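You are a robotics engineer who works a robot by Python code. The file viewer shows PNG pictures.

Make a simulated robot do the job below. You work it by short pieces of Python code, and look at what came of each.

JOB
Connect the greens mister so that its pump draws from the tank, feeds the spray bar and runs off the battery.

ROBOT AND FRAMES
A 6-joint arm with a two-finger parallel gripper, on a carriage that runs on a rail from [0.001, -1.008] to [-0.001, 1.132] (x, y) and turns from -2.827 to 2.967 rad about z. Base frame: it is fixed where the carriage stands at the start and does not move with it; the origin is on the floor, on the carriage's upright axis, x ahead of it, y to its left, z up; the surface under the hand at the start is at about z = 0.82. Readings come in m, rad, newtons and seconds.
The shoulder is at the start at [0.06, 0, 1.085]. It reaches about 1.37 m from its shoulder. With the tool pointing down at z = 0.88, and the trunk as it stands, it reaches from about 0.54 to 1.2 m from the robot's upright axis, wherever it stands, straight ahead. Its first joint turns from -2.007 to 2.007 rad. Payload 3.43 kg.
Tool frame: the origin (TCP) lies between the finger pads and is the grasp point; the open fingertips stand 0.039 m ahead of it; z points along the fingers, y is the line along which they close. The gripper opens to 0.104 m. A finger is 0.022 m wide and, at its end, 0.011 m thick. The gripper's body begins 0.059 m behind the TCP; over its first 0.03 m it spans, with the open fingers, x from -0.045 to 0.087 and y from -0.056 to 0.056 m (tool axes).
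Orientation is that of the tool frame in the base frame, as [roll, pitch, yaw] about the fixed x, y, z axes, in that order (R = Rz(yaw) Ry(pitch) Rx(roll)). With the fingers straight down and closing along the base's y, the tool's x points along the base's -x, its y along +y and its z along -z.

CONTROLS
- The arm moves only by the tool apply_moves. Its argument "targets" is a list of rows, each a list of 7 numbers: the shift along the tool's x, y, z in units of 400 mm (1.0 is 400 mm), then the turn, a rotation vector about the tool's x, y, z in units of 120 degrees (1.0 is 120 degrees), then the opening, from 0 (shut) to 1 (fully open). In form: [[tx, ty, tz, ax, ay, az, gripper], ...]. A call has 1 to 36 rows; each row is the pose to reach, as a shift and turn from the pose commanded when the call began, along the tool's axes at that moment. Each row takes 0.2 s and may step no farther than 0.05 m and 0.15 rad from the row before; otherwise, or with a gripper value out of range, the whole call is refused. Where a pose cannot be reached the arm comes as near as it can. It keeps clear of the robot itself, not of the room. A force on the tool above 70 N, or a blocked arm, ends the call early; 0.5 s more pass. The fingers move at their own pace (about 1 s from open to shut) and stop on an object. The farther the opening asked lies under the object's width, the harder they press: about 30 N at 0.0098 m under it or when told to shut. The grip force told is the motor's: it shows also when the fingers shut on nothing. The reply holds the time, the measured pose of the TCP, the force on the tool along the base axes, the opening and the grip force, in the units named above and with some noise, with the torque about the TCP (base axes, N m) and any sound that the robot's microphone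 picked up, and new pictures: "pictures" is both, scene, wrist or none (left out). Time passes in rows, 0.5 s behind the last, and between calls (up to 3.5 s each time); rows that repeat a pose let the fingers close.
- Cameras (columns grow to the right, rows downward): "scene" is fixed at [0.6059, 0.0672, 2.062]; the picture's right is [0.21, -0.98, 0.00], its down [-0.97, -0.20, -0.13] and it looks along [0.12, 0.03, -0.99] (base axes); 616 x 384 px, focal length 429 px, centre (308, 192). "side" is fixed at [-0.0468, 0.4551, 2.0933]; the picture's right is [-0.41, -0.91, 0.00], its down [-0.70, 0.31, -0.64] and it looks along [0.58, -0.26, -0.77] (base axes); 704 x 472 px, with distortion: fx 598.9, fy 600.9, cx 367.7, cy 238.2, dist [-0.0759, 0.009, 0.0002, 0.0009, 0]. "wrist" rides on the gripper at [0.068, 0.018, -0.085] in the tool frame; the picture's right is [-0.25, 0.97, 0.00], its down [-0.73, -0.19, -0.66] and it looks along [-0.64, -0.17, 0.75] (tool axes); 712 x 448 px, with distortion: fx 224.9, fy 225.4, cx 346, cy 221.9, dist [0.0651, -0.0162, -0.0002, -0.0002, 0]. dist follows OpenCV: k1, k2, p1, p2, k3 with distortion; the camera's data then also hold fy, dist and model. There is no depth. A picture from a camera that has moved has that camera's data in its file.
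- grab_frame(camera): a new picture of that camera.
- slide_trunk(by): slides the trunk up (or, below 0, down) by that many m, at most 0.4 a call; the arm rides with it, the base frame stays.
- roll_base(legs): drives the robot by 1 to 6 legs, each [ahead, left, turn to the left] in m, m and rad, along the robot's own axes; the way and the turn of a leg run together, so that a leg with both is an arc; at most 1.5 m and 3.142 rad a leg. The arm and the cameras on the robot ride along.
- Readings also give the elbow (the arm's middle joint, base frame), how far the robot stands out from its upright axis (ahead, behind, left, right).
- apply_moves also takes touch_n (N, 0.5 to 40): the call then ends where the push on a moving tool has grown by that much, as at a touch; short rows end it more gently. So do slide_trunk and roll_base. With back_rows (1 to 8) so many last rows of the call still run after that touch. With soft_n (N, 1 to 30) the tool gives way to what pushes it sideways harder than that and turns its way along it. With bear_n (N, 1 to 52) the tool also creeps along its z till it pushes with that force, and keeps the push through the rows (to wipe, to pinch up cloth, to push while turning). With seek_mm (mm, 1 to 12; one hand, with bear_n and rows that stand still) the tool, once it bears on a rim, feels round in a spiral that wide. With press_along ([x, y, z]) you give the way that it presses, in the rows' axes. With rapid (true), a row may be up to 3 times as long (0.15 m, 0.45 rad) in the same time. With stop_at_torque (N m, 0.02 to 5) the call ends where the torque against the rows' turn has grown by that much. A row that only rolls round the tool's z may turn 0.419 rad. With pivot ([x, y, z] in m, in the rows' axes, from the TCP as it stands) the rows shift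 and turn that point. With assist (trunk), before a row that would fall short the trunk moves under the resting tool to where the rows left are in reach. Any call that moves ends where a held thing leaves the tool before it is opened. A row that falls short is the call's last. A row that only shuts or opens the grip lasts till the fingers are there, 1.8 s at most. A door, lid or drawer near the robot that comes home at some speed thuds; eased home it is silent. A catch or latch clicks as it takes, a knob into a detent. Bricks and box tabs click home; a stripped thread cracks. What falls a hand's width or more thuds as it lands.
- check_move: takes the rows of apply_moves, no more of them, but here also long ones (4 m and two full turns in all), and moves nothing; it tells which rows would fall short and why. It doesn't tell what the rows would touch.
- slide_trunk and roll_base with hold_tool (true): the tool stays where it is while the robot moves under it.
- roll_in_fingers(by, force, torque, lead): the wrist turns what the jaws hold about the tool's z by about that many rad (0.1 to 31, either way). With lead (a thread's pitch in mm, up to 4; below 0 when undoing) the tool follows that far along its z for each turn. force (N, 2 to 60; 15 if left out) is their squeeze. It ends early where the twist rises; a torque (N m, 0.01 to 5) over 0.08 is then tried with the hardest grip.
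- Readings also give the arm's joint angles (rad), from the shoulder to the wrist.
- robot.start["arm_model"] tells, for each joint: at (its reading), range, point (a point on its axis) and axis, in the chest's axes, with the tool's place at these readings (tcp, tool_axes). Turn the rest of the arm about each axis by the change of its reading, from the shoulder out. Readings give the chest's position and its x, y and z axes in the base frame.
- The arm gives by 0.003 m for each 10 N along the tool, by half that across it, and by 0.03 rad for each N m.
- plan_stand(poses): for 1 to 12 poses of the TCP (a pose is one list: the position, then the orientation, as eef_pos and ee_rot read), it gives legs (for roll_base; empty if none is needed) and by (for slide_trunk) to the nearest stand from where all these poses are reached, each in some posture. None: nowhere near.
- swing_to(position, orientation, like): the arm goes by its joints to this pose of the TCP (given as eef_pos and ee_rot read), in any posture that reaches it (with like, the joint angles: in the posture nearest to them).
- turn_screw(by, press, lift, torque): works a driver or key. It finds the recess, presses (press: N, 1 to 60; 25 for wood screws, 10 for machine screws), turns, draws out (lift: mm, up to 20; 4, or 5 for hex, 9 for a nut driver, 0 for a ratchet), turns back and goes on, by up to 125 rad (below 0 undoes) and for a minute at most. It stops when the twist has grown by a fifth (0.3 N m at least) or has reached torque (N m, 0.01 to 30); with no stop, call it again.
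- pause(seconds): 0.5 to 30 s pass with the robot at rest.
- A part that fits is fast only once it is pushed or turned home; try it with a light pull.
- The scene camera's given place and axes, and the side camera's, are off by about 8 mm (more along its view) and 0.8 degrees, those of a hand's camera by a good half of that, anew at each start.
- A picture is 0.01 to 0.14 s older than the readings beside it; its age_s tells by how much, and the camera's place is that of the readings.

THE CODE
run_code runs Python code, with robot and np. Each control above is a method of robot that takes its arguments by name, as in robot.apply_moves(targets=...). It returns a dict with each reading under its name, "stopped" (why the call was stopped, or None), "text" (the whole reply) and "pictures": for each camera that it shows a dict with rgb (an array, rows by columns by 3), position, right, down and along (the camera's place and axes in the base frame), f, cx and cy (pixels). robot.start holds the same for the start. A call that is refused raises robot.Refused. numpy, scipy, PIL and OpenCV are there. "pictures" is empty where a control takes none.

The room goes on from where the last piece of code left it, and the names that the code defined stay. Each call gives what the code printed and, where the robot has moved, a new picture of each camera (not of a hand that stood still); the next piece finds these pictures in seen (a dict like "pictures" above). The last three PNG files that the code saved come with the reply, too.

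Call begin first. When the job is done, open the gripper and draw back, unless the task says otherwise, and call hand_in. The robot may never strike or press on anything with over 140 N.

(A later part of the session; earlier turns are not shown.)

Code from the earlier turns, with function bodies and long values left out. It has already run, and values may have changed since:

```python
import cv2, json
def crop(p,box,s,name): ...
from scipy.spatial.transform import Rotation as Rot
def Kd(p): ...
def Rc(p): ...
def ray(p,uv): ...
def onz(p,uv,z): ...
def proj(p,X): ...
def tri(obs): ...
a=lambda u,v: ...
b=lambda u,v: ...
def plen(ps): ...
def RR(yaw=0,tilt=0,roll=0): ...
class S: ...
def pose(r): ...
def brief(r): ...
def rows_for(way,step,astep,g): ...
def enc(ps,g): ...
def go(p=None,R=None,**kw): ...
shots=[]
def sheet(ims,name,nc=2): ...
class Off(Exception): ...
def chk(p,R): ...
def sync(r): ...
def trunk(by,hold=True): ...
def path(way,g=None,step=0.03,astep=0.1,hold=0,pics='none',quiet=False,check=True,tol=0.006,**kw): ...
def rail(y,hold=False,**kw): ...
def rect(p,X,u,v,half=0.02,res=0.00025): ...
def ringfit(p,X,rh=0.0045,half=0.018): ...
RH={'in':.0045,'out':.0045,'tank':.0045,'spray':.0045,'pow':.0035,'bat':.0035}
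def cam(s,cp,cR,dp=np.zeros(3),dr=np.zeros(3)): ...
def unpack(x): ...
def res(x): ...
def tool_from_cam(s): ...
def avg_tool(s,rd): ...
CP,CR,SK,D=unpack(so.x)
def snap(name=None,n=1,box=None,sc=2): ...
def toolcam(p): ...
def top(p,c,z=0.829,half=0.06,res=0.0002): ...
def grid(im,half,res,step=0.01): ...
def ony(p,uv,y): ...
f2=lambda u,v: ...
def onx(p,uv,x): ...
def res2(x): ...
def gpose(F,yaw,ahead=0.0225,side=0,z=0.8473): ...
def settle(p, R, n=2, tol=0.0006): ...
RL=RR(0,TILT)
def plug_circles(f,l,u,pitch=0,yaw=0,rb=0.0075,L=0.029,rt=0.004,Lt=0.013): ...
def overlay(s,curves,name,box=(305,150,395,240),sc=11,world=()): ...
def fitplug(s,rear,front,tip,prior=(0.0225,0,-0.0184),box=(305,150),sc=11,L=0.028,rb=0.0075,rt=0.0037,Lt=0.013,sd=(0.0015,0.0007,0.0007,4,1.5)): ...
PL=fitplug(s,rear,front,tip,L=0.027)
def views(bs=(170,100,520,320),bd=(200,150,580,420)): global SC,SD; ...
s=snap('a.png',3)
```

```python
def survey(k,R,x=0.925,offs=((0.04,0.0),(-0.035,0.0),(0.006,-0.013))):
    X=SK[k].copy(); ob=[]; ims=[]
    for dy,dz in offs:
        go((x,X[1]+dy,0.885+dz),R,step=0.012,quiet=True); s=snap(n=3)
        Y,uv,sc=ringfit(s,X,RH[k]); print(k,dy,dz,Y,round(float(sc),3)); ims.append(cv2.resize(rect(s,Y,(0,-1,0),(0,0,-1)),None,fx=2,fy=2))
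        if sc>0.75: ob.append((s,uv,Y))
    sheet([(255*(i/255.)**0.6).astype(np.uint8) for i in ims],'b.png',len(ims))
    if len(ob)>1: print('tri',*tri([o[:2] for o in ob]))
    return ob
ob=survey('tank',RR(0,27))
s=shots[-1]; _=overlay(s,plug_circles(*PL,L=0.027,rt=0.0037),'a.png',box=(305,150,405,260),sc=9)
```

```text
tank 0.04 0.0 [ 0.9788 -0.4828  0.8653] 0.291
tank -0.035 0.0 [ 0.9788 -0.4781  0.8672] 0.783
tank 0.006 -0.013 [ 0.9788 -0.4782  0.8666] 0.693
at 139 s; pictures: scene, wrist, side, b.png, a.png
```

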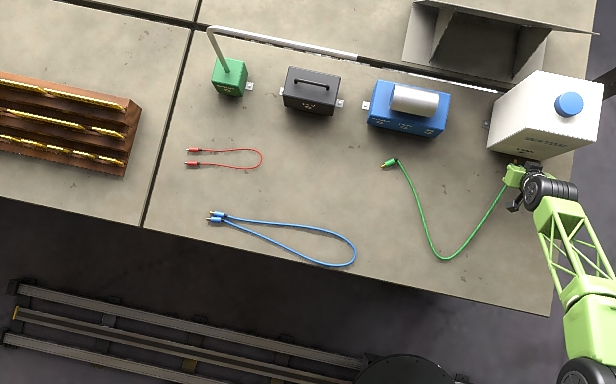

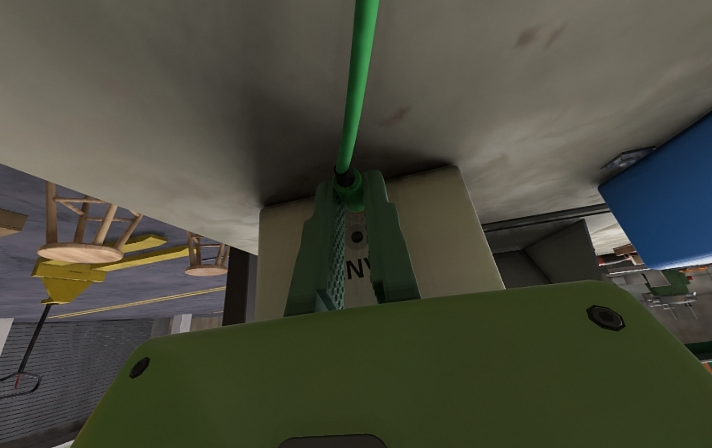

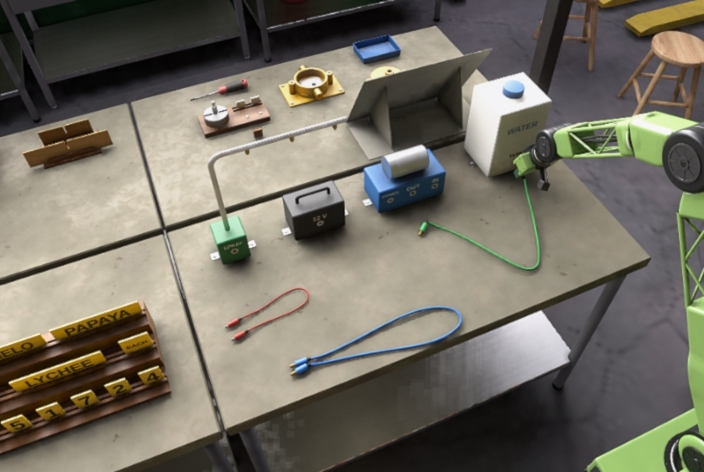

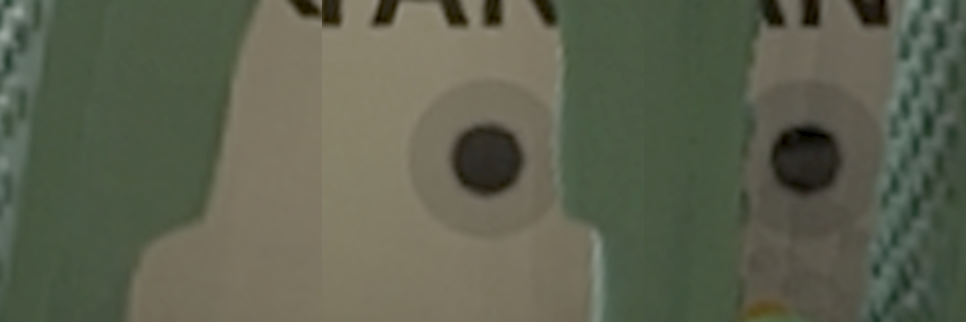

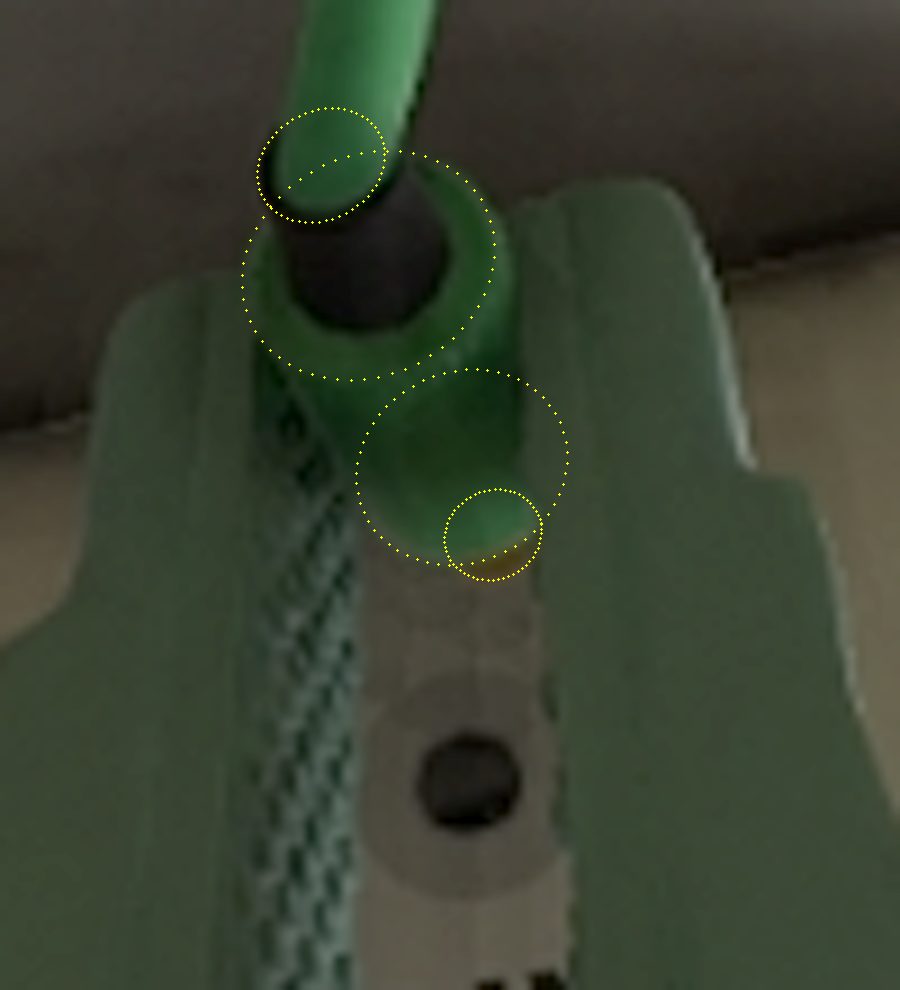

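```python
SK['tank']=np.array([0.9788,-0.4782,0.8668])
def tipT(PL,Lt=0.013):
    M=Rot.from_euler('yz',[-PL[3],PL[4]],degrees=True).as_matrix()
    return RL.T@(np.array(PL[:3])+M@np.array([Lt,0,0]))
def tcp_for(X,R,TT): return np.array(X)-R@TT
def sock_circles(X,rh):
    t=np.linspace(0,2*np.pi,60); return [np.c_[np.full(60,X[0]),X[1]+r*np.cos(t),X[2]+r*np.sin(t)] for r in (rh,0.01)]
PL=np.array([0.0215,-0.0005,-0.0195,-2.7,0.3]); TT=tipT(PL); RI=RR(0,27.5)
pre=tcp_for(SK['tank']-[0.005,0,0],RI,TT); print(pre)
go(pre-[0.01,0,0],RI,step=0.008,quiet=True); go(pre,RI,step=0.004)
print(settle(pre,RI))
s=snap(n=3); print(s['tp']+s['tR']@TT-SK['tank'])
_=overlay(s,plug_circles(*PL,L=0.027,rt=0.0037),'a.png',box=(305,150,405,260),sc=9,world=sock_circles(SK['tank'],0.0045))
```

```text
[ 0.9385 -0.4778  0.8854]
t 140.9 p [ 0.9375 -0.4801  0.886 ] dp [-1.  -2.3  0.6] dR [ 0.03 -0.06 -0.02] F [0.0, -0.7, -0.6] T [0.05, 0.02, 0.02] gap 0.0147 gf 30.2 stop None []
[-0.0001 -0.0002 -0.0017]
[-0.0049  0.0013 -0.0001]
at 144 s; pictures: scene, wrist, side, a.png
```

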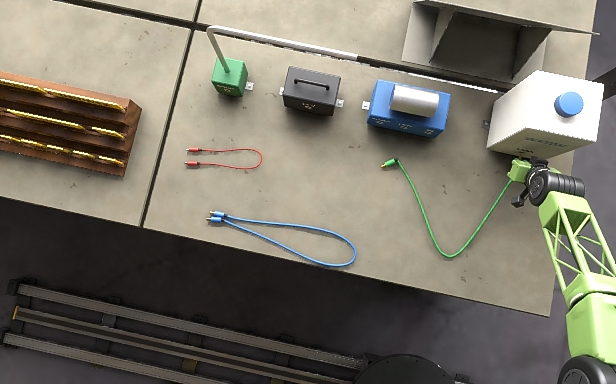

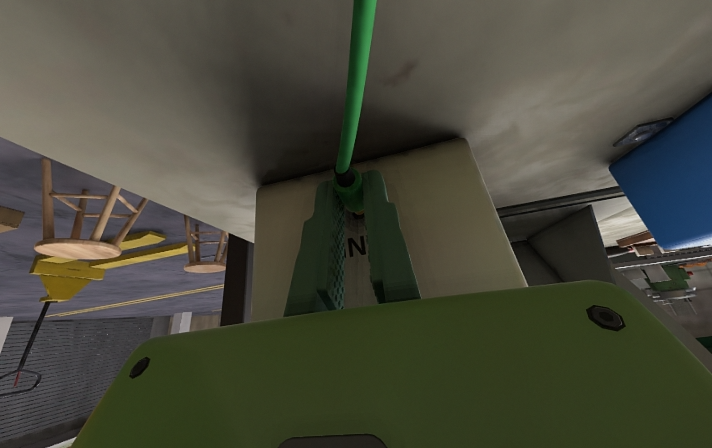

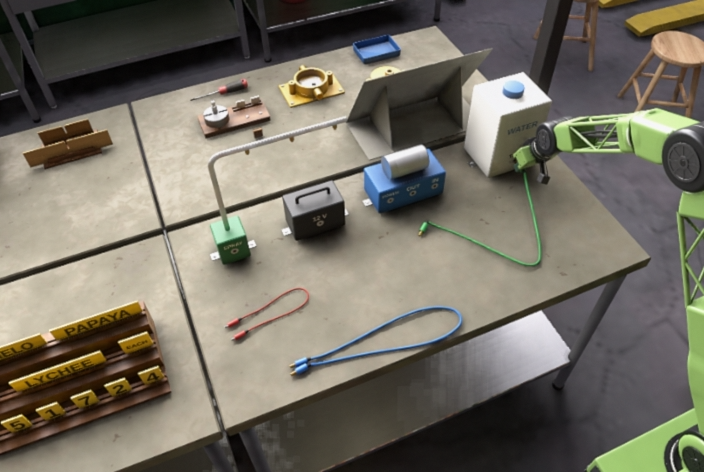

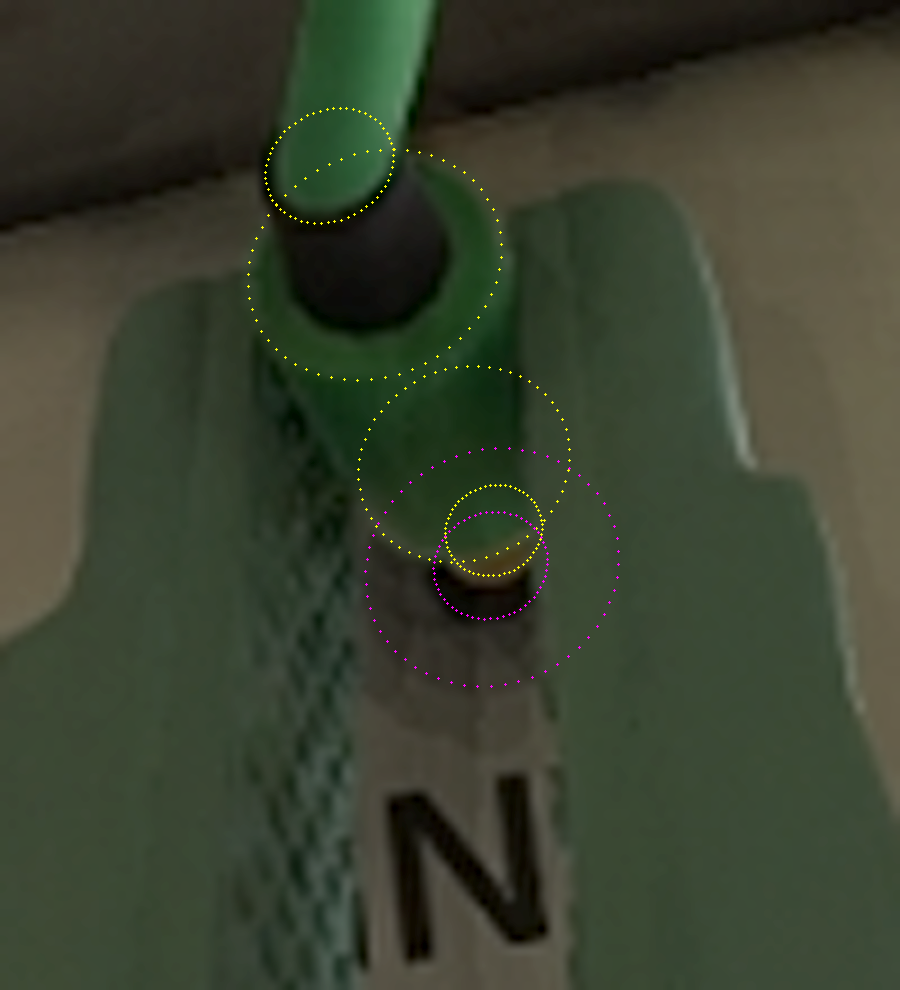

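```python
def show(k,L=0.027,rt=0.0037,rb=0.0075,Lt=0.013,name='a.png'):
    s=snap(n=3); print('tip-socket mm',np.round((s['tp']+s['tR']@TT-SK[k])*1000,1),'F',S.r['force'],'T',S.r['torque'],'gap',S.r['finger_gap'])
    overlay(s,plug_circles(*PL,L=L,rt=rt,rb=rb,Lt=Lt),name,box=(305,150,405,260),sc=9,world=sock_circles(SK[k],RH[k])); return s
go(S.p+[0.002,-0.0011,-0.0002],step=0.002,quiet=True)
s=show('tank',name='b.png')
r=go(S.p+[0.017,0,0],step=0.001,touch_n=6); print(r['text'])
s=show('tank')
```

```text
tip-socket mm [-3.1 -0.9 -0.7] F [0.8, -0.8, -1.0] T [0.02, 0.01, -0.02] gap 0.0147
STOPPED: stopped in row 9: the force on the tool changed by as much as was asked; the commanded pose now lies on the row's line, as far along as the tool got
t 147.5 p [ 0.9476 -0.4774  0.8832] dp [0. 0. 0.] dR [0. 0. 0.] F [-0.4, -1.1, -0.4] T [-0.05, 0.04, -0.03] gap 0.0147 gf 29.3 stop stopped in row 9: the force on the tool changed by as much as was asked; the commanded pose now lies on the row's line, as far along as the tool got []
clock: 147.5
eef_pos: [0.9476, -0.4774, 0.8832]
ee_rot: [-3.141, 0.479, 3.139]
force: [-0.4, -1.1, -0.4]
torque: [-0.05, 0.04, -0.03]
finger_gap: 0.0147
gripper_force: 29.3
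joint angles: [0.0, 0.555, 0.0, 1.703, 0.007, 0.403, -0.012]
elbow: [0.4631, -0.4743, 1.3282]
joints allow a turn about the tool's z of: [2.967, -2.967]
trunk travel left (down, up): [-0.384, 0.606]
robot x, y, heading: [0.0016, -0.4728, -0.007]
stands out: [0.967, 0.247, 1.834, 0.769]
chest position: [0.0005, -0.4695, 0.7674]
chest axes: [[1.0, -0.0079, 0.0], [0.0079, 1.0, 0.0], [0.0, 0.0, 1.0]]
stops so far: 1, the hardest at 74 N
stopped in row 9: the force on the tool changed by as much as was asked; the commanded pose now lies on the row's line, as far along as the tool got
tip-socket mm [ 3.7  0.7 -0.8] F [-0.2, -0.8, -1.2] T [0.03, 0.02, -0.01] gap 0.0147
at 148 s; pictures: scene, wrist, side, b.png, a.png
```

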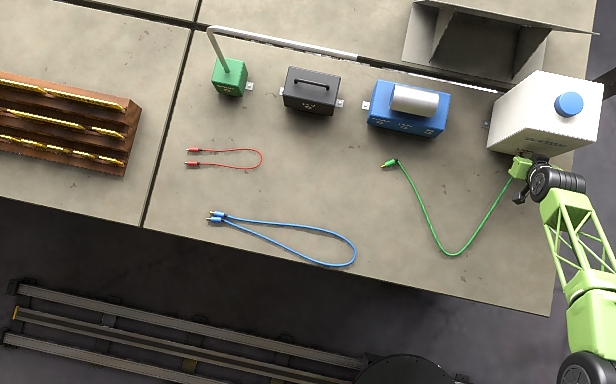

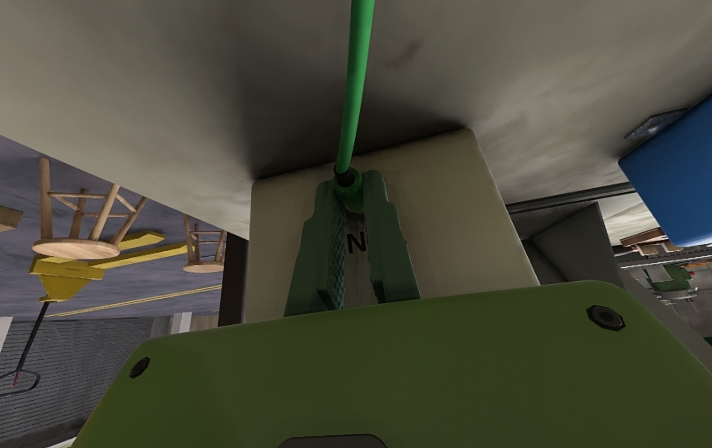

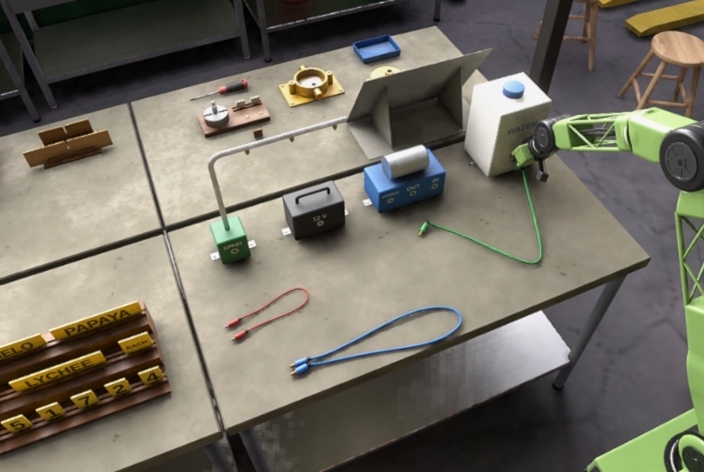

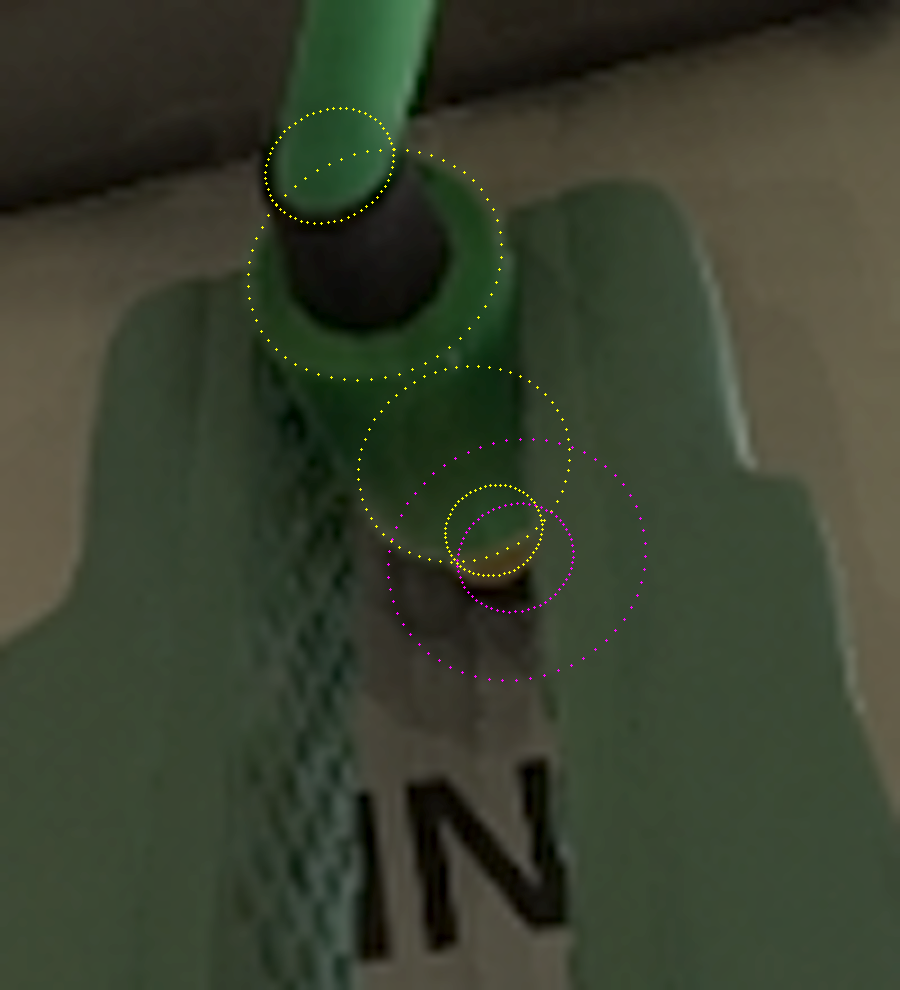

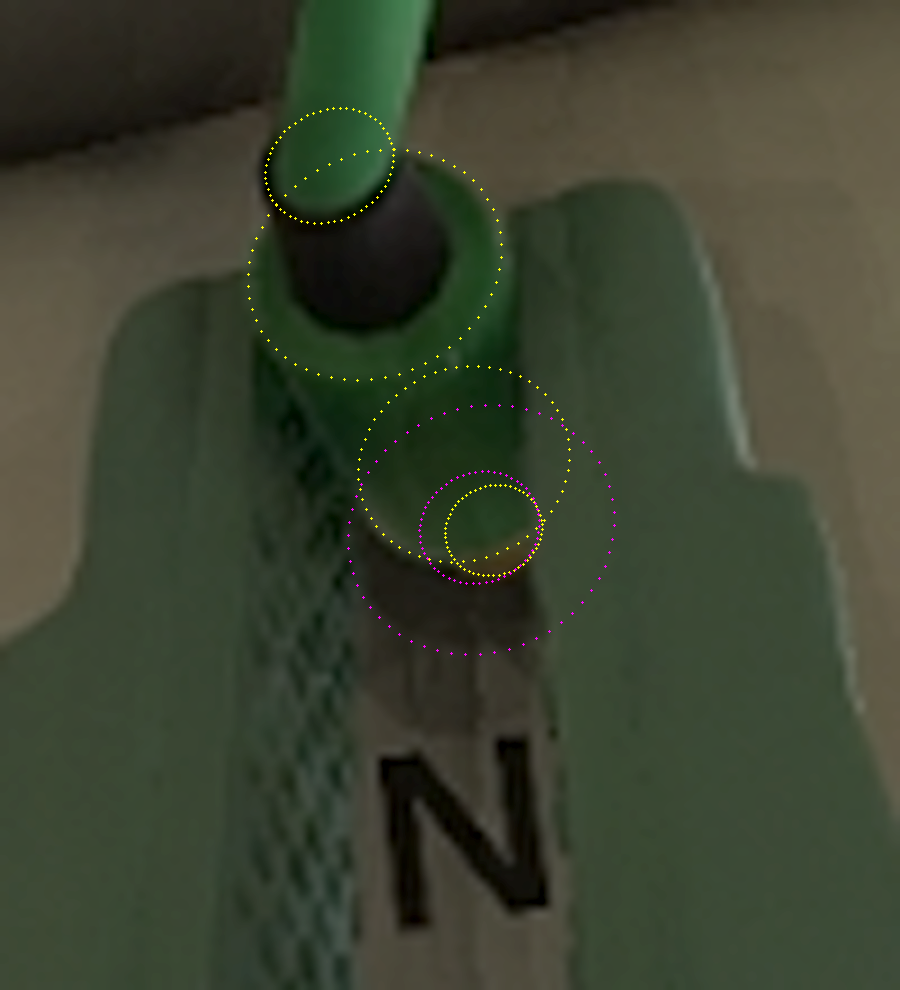

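```python
def extra(r):
    known=('clock','eef_pos','ee_rot','force','torque','finger_gap','gripper_force','joint','elbow','trunk','robot x','stands','chest','stops so far')
    return [l for l in r['text'].split('\n') if not l.startswith(known)]
def pushlog(k,n,d=0.0015,fmax=14):
    for i in range(n):
        r=go(S.p+[d,0,0],step=0.00075,hold=2,quiet=True,check=False,tol=0.01); p,R=pose(r)
        print(np.round((p+R@TT-SK[k])*1000,1),r['force'],r['torque'],r['finger_gap'],extra(r))
        if np.linalg.norm(r['force'])>fmax: break
pushlog('tank',9)
s=show('tank')
```

```text
[ 5.   0.1 -0.5] [-1.6, -1.1, -0.8] [-0.05, 0.0, -0.04] 0.0147 ['mean force: [-1.25, -1.74, -0.54]']
[ 5.   0.1 -0.4] [-0.1, -0.7, -3.0] [-0.01, 0.12, -0.02] 0.0147 ['mean force: [-0.5, -1.23, -2.55]']
[ 6.3  0.9 -1. ] [-4.4, -1.3, -0.9] [-0.03, 0.08, -0.05] 0.0147 ['mean force: [-3.87, -1.44, -0.68]']
[ 9.2 -0.2 -1.3] [-3.0, -2.4, 0.7] [-0.03, 0.04, -0.05] 0.0147 ['mean force: [-2.81, -1.81, 0.0]']
[ 8.8  0.3 -2. ] [-3.6, -1.3, -0.7] [-0.06, 0.07, -0.07] 0.0147 ['mean force: [-3.33, -1.72, -0.35]']
[ 9.9  0.9 -0.8] [-5.5, -0.9, 1.2] [-0.03, 0.05, -0.06] 0.0147 ['mean force: [-5.5, -1.29, 0.0]']
[10.5  1.1 -1. ] [-7.5, -1.6, 1.5] [-0.07, 0.06, -0.06] 0.0147 ['mean force: [-7.34, -2.25, 2.01]']
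[11.1 -0.4 -0.9] [-10.2, -2.7, 2.0] [-0.04, 0.12, -0.07] 0.0147 ['mean force: [-10.38, -2.4, 1.19]']
[13.   0.5 -1.6] [-9.1, -2.2, 0.9] [-0.03, 0.08, -0.02] 0.0147 ['mean force: [-9.72, -1.09, 0.38]']
tip-socket mm [13.2  0.3 -1.2] F [-9.4, -1.2, 0.5] T [-0.01, 0.11, -0.07] gap 0.0147
at 157 s; pictures: scene, wrist, side, a.png
```

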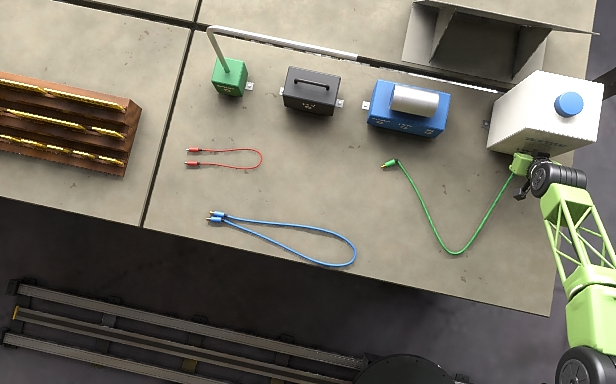

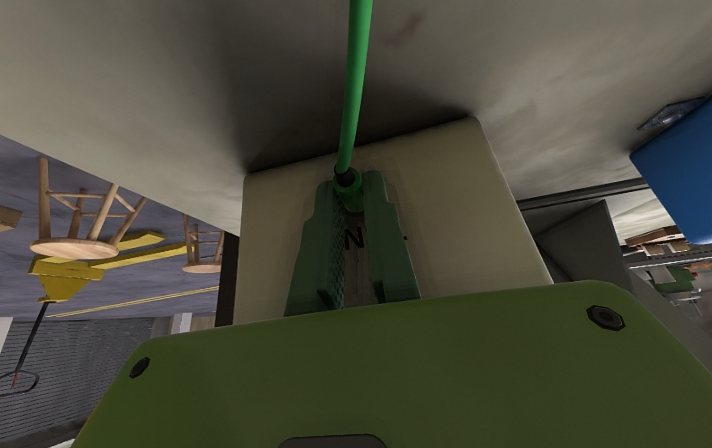

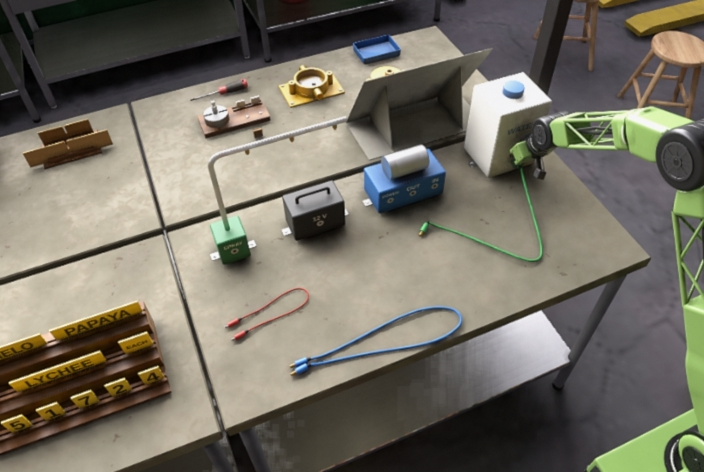

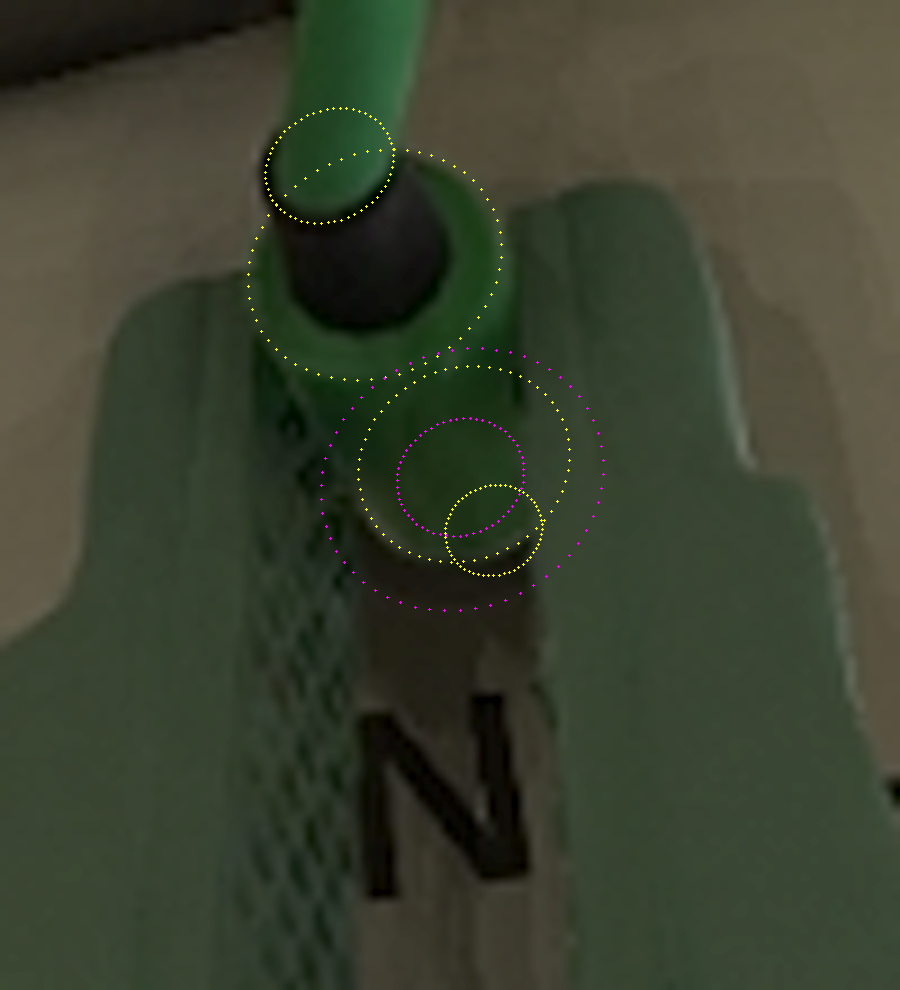

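```python
pushlog('tank',6,d=0.0012,fmax=21)
s=show('tank')
```

```text
[13.   0.4 -0.6] [-11.1, -0.3, 1.0] [-0.01, 0.12, -0.01] 0.0147 ['mean force: [-9.59, 0.46, 0.74]', 'heard: snap']
[16.2  0.2 -1.1] [-10.9, -2.3, 0.8] [-0.05, 0.16, -0.05] 0.0147 ['mean force: [-11.71, -2.33, 0.47]']
[16.3  0.2 -1. ] [-18.4, -3.3, 0.2] [-0.02, 0.22, -0.11] 0.0147 ['mean force: [-17.56, -3.23, 0.15]']
[16.3  0.2 -1.1] [-21.0, -4.5, -0.4] [-0.09, 0.28, -0.13] 0.0147 ['mean force: [-21.83, -3.96, -0.63]']
tip-socket mm [15.5 -0.3 -0.7] F [-21.7, -4.2, -2.3] T [-0.1, 0.28, -0.1] gap 0.0147
at 161 s; pictures: scene, wrist, side, a.png
```

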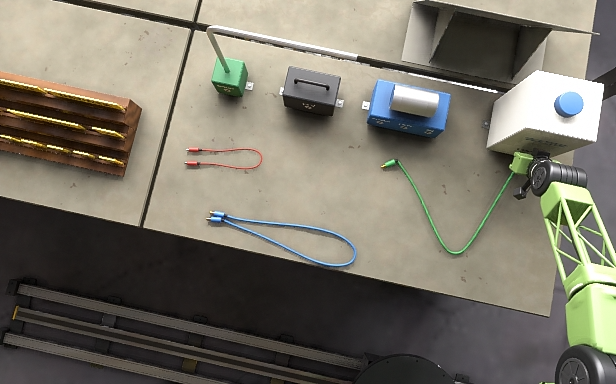

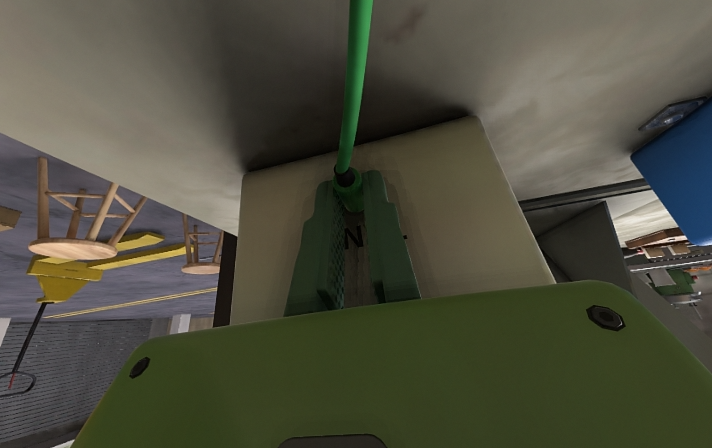

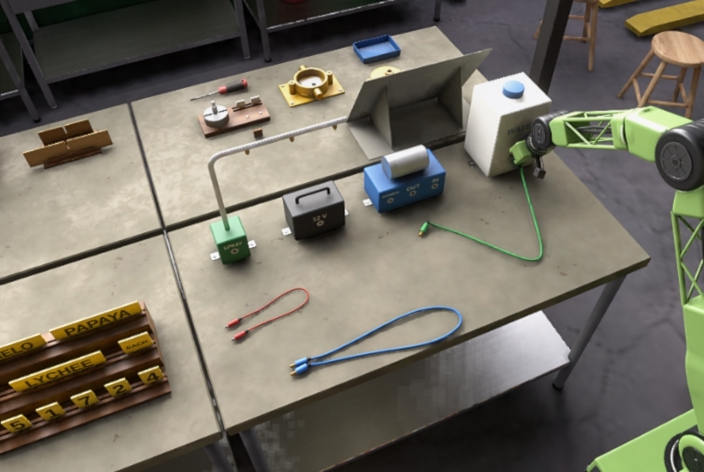

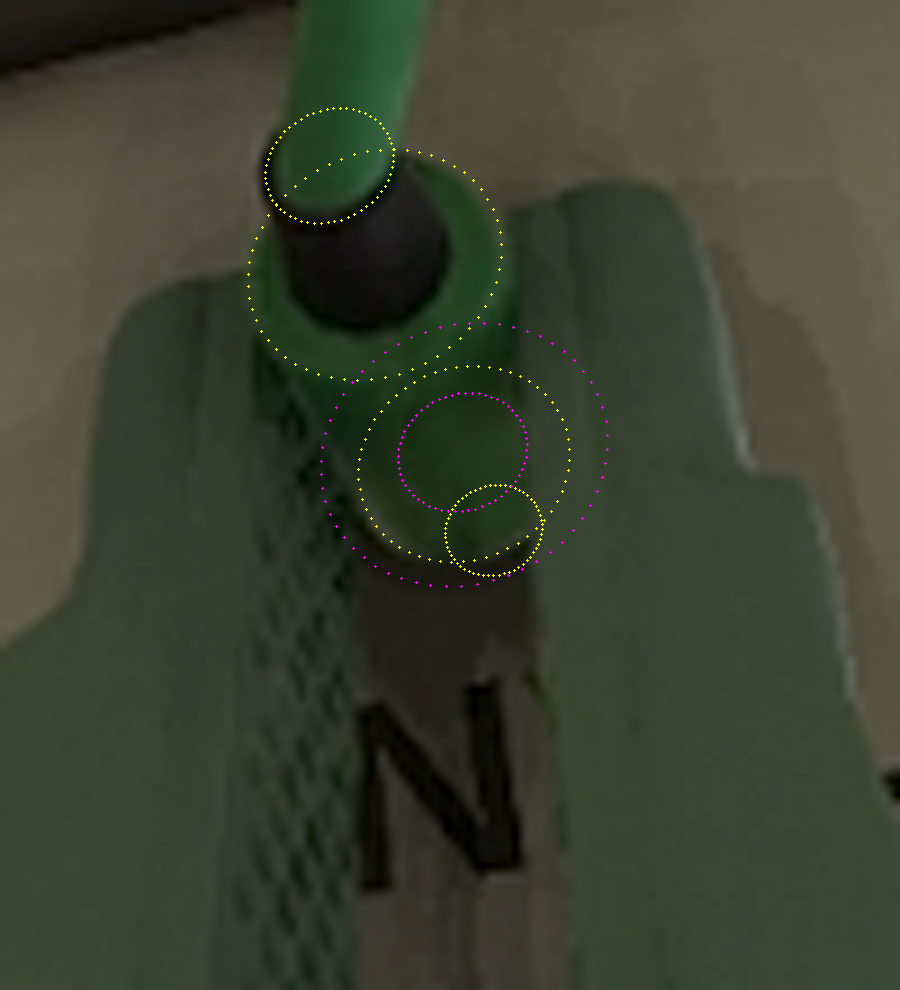

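```python
def unload(k,pull=2.5,n=10):
    for i in range(n):
        r=go(S.p+[-0.001,0,0],step=0.001,hold=2,quiet=True,check=False,tol=0.012); p,R=pose(r)
        print(np.round((p+R@TT-SK[k])*1000,1),r['force'],extra(r))
        if r['force'][0]>pull: break
def release(k,gap=0.022,up=0.045):
    r=go(g=gap/0.104,hold=2,check=False); print(extra(r))
    r=go(S.p+[-0.004,0,0.002],step=0.002,check=False,quiet=True)
    r=go(S.p+[-0.016,0,up],step=0.006); print(extra(r))
unload('tank')
release('tank')
go(S.p+[-0.02,0.05,0.0],RR(-35,15),step=0.015)
s=snap('a.png',3,(200,80,520,300),4)
```

```text
[16.4  0.1 -1.1] [-18.6, -3.7, -0.6] ['mean force: [-17.85, -3.5, -0.56]']
[16.3  0.2 -1.2] [-16.1, -0.5, -2.3] ['mean force: [-15.14, -0.89, -2.65]']
[16.3  0.2 -1.1] [-11.4, 0.3, 0.0] ['mean force: [-11.75, 0.87, -0.06]']
[16.3  0.1 -1.1] [-7.5, -1.7, -1.2] ['mean force: [-7.41, -1.75, -1.45]']
[16.3  0.2 -1.1] [-4.1, -1.2, -0.4] ['mean force: [-3.7, -0.94, -1.02]']
[16.3  0.1 -1. ] [3.6, -2.1, -0.6] ['mean force: [3.54, -2.07, -0.07]']
t 167.5 p [ 0.9597 -0.4778  0.8843] dp [-0.2 -0.4  1.1] dR [-0.1  -0.23  0.19] F [0.1, 0.7, -0.2] T [0.0, -0.01, -0.04] gap 0.0217 gf 0.1 stop None []
['mean force: [0.04, -0.24, -0.11]']
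t 170.6 p [ 0.939  -0.4758  0.9314] dp [-0.9  1.6  1.2] dR [-0.1  -0.23  0.19] F [0.5, 0.0, 0.0] T [0.02, 0.01, -0.02] gap 0.0217 gf 0.2 stop None []
[]
t 172.3 p [ 0.9183 -0.4264  0.9325] dp [-1.6  1.   2.3] dR [-0.36  0.31  0.17] F [-0.8, 0.7, 0.8] T [0.02, -0.03, 0.01] gap 0.0217 gf 0.0 stop None []
at 173 s; pictures: scene, wrist, side, a.png
```

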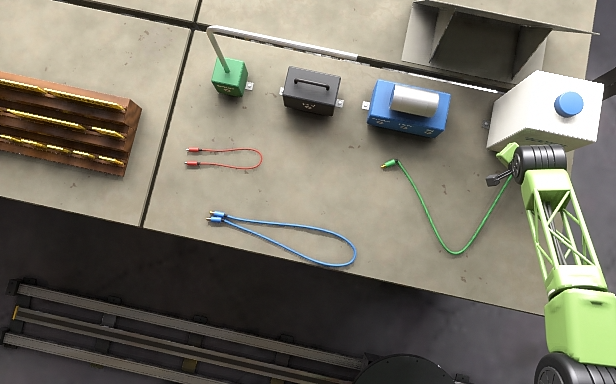

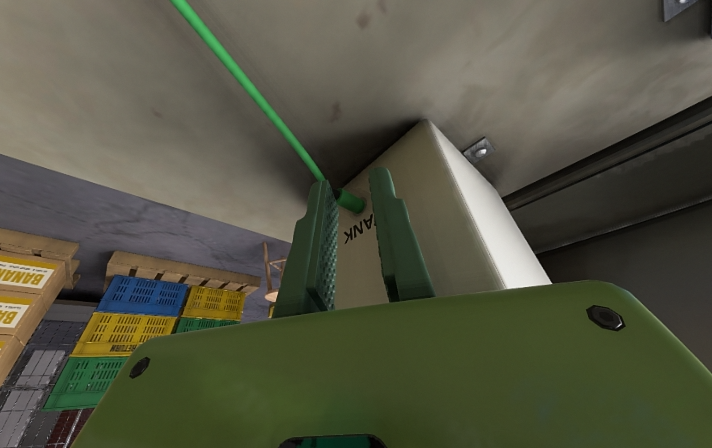

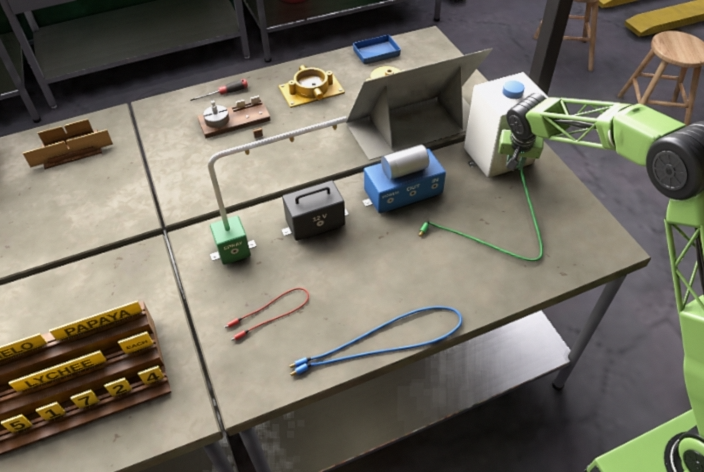

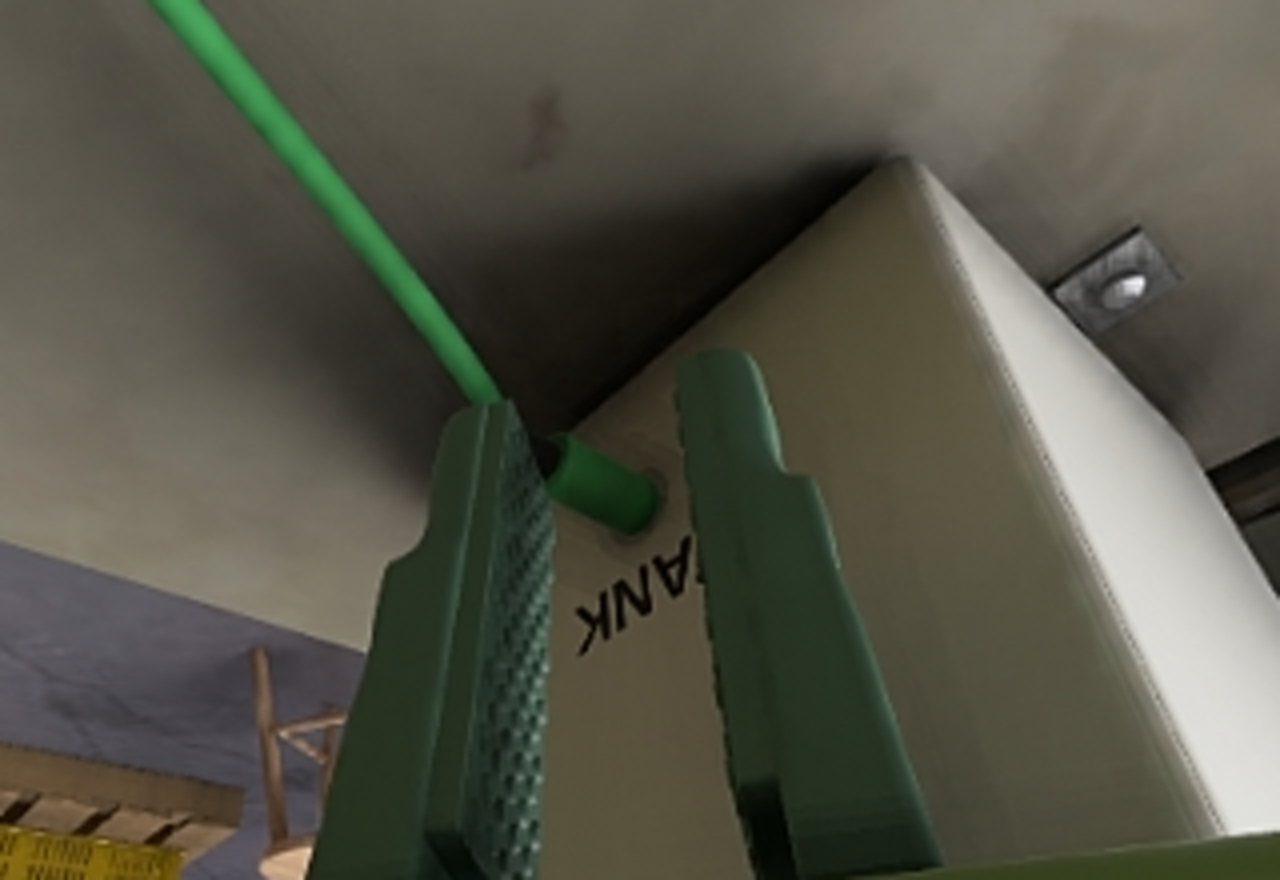

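```python
go((0.85,-0.43,0.98),RR(0,10),step=0.02,g=0.3)
rail(-0.13)
go((0.86,-0.10,0.94),RR(60,0),step=0.02); A=snap(n=2)
go((0.85,-0.08,0.93),RR(115,0),step=0.02); B=snap(n=2); print(S.r['joint angles'])
sheet([grid(top(p,(0.88,-0.09),half=0.06),0.06,0.0002) for p in (A,B)],'a.png',2)
```

```text
t 174.7 p [ 0.8485 -0.4296  0.9817] dp [-1.5  0.4  1.7] dR [-0.03 -0.2   0.26] F [0.0, 0.5, -0.1] T [0.02, 0.01, 0.02] gap 0.0316 gf 0.0 stop None []
t 177.1 p [ 0.8495 -0.0874  0.9818] dp [0. 0. 0.] dR [0. 0. 0.] F [0.2, -0.2, -0.2] T [-0.02, -0.01, 0.05] gap 0.0316 gf 0.2 stop None []
base [-0.0004, -0.1273, -0.01] [-0.063, 0.429, 0.0, 1.653, -0.012, 0.885, 0.058]
t 179.8 p [ 0.8619 -0.0994  0.9404] dp [1.9 0.6 0.4] dR [-0.1  -0.05  0.08] F [0.3, 0.0, 0.1] T [-0.01, -0.02, 0.01] gap 0.0316 gf 0.0 stop None []
t 182.7 p [ 0.8499 -0.0783  0.9295] dp [-0.1  1.7 -0.5] dR [-0.12 -0.02 -0.03] F [0.3, 0.1, -0.5] T [0.0, 0.0, -0.02] gap 0.0316 gf 0.1 stop None []
[-0.07, 0.51, 0.0, 1.621, 0.0, 1.011, -1.944]
at 183 s; pictures: scene, wrist, side, a.png
```

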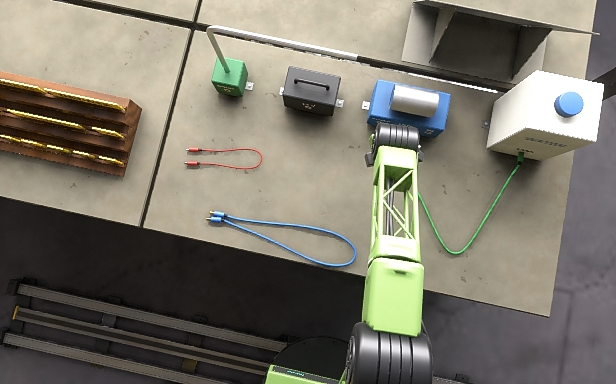

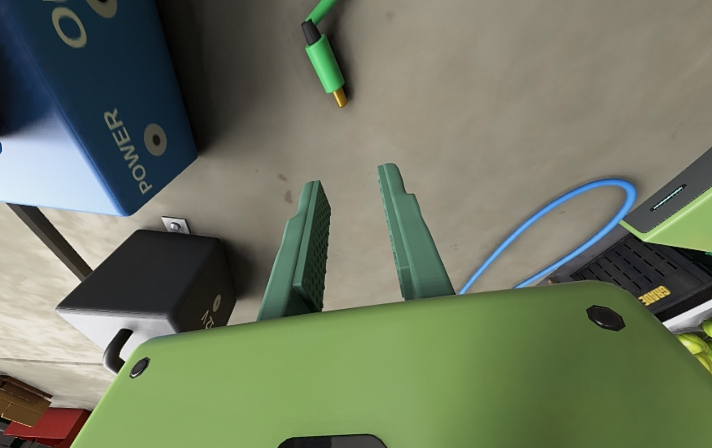

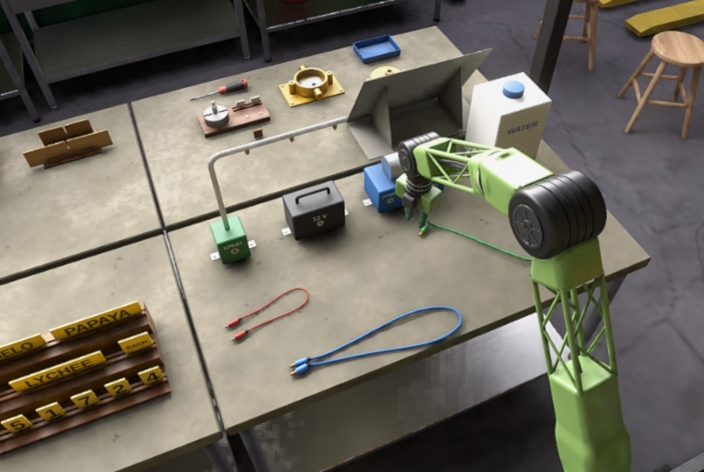

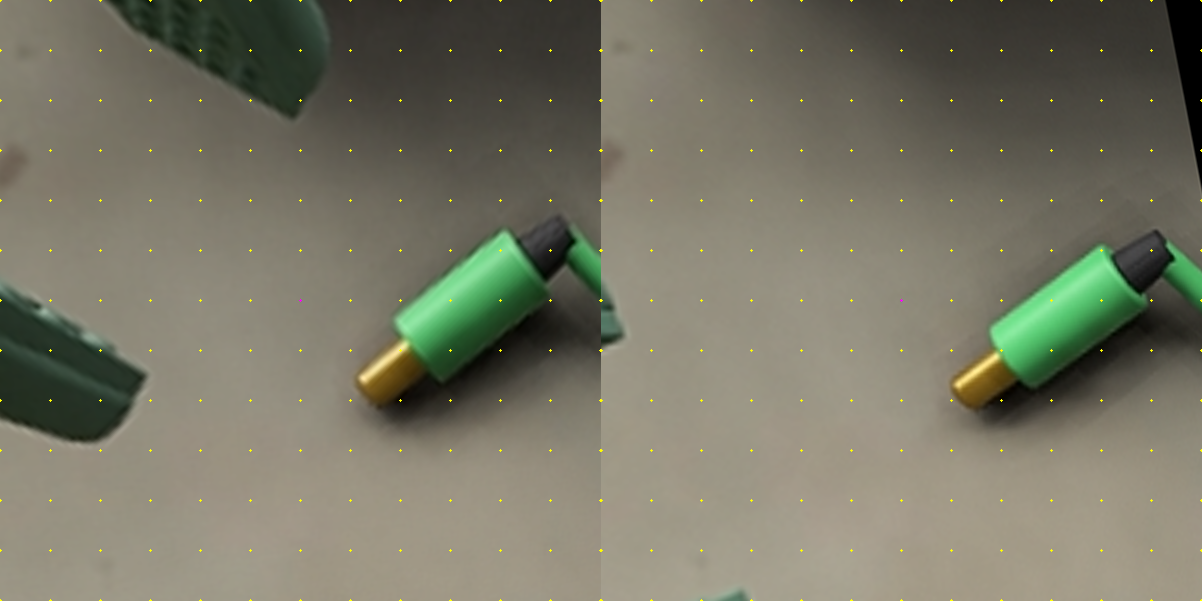

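```python
def from_top(p,c,uv,z=0.829,half=0.06,res=0.0002):
    n=round(half/res); return proj(p,[c[0]-(uv[1]-n)*res,c[1]-(uv[0]-n)*res,z])[0]
c=(0.88,-0.09)
for nm,ua,ub in [('rear',(527,256),(521,271)),('front',(419,352),(410,358)),('tip',(366,395),(358,398))]:
    print(nm,*tri([(A,from_top(A,c,ua)),(B,from_top(B,c,ub))]))
print(A['position'],B['position'])
go((0.865,-0.10,0.90),RR(40,20),step=0.02); C=snap('b.png',3,(220,40,520,260),4)
sheet([grid(top(p,(0.88,-0.12),half=0.05),0.05,0.0002) for p in (A,B,C)],'a.png',3)
```

```text
rear [ 0.8847 -0.1357  0.8398] [array([0.7, 0.6]), array([ 0. , -1.4])]
front [ 0.8684 -0.1138  0.8336] [array([0.8, 0.8]), array([ 0.2, -1.5])]
tip [ 0.8605 -0.103   0.8314] [array([0.6, 0.7]), array([ 0.2, -1.2])]
[ 0.8136 -0.1529  1.0292] [ 0.8666 -0.1486  1.0187]
t 186.3 p [ 0.8652 -0.0985  0.898 ] dp [ 0.2  1.5 -2. ] dR [ 0.06 -0.02 -0.19] F [1.1, 0.2, -0.3] T [0.0, 0.01, 0.01] gap 0.0316 gf 0.1 stop None []
at 187 s; pictures: scene, wrist, side, b.png, a.png
```

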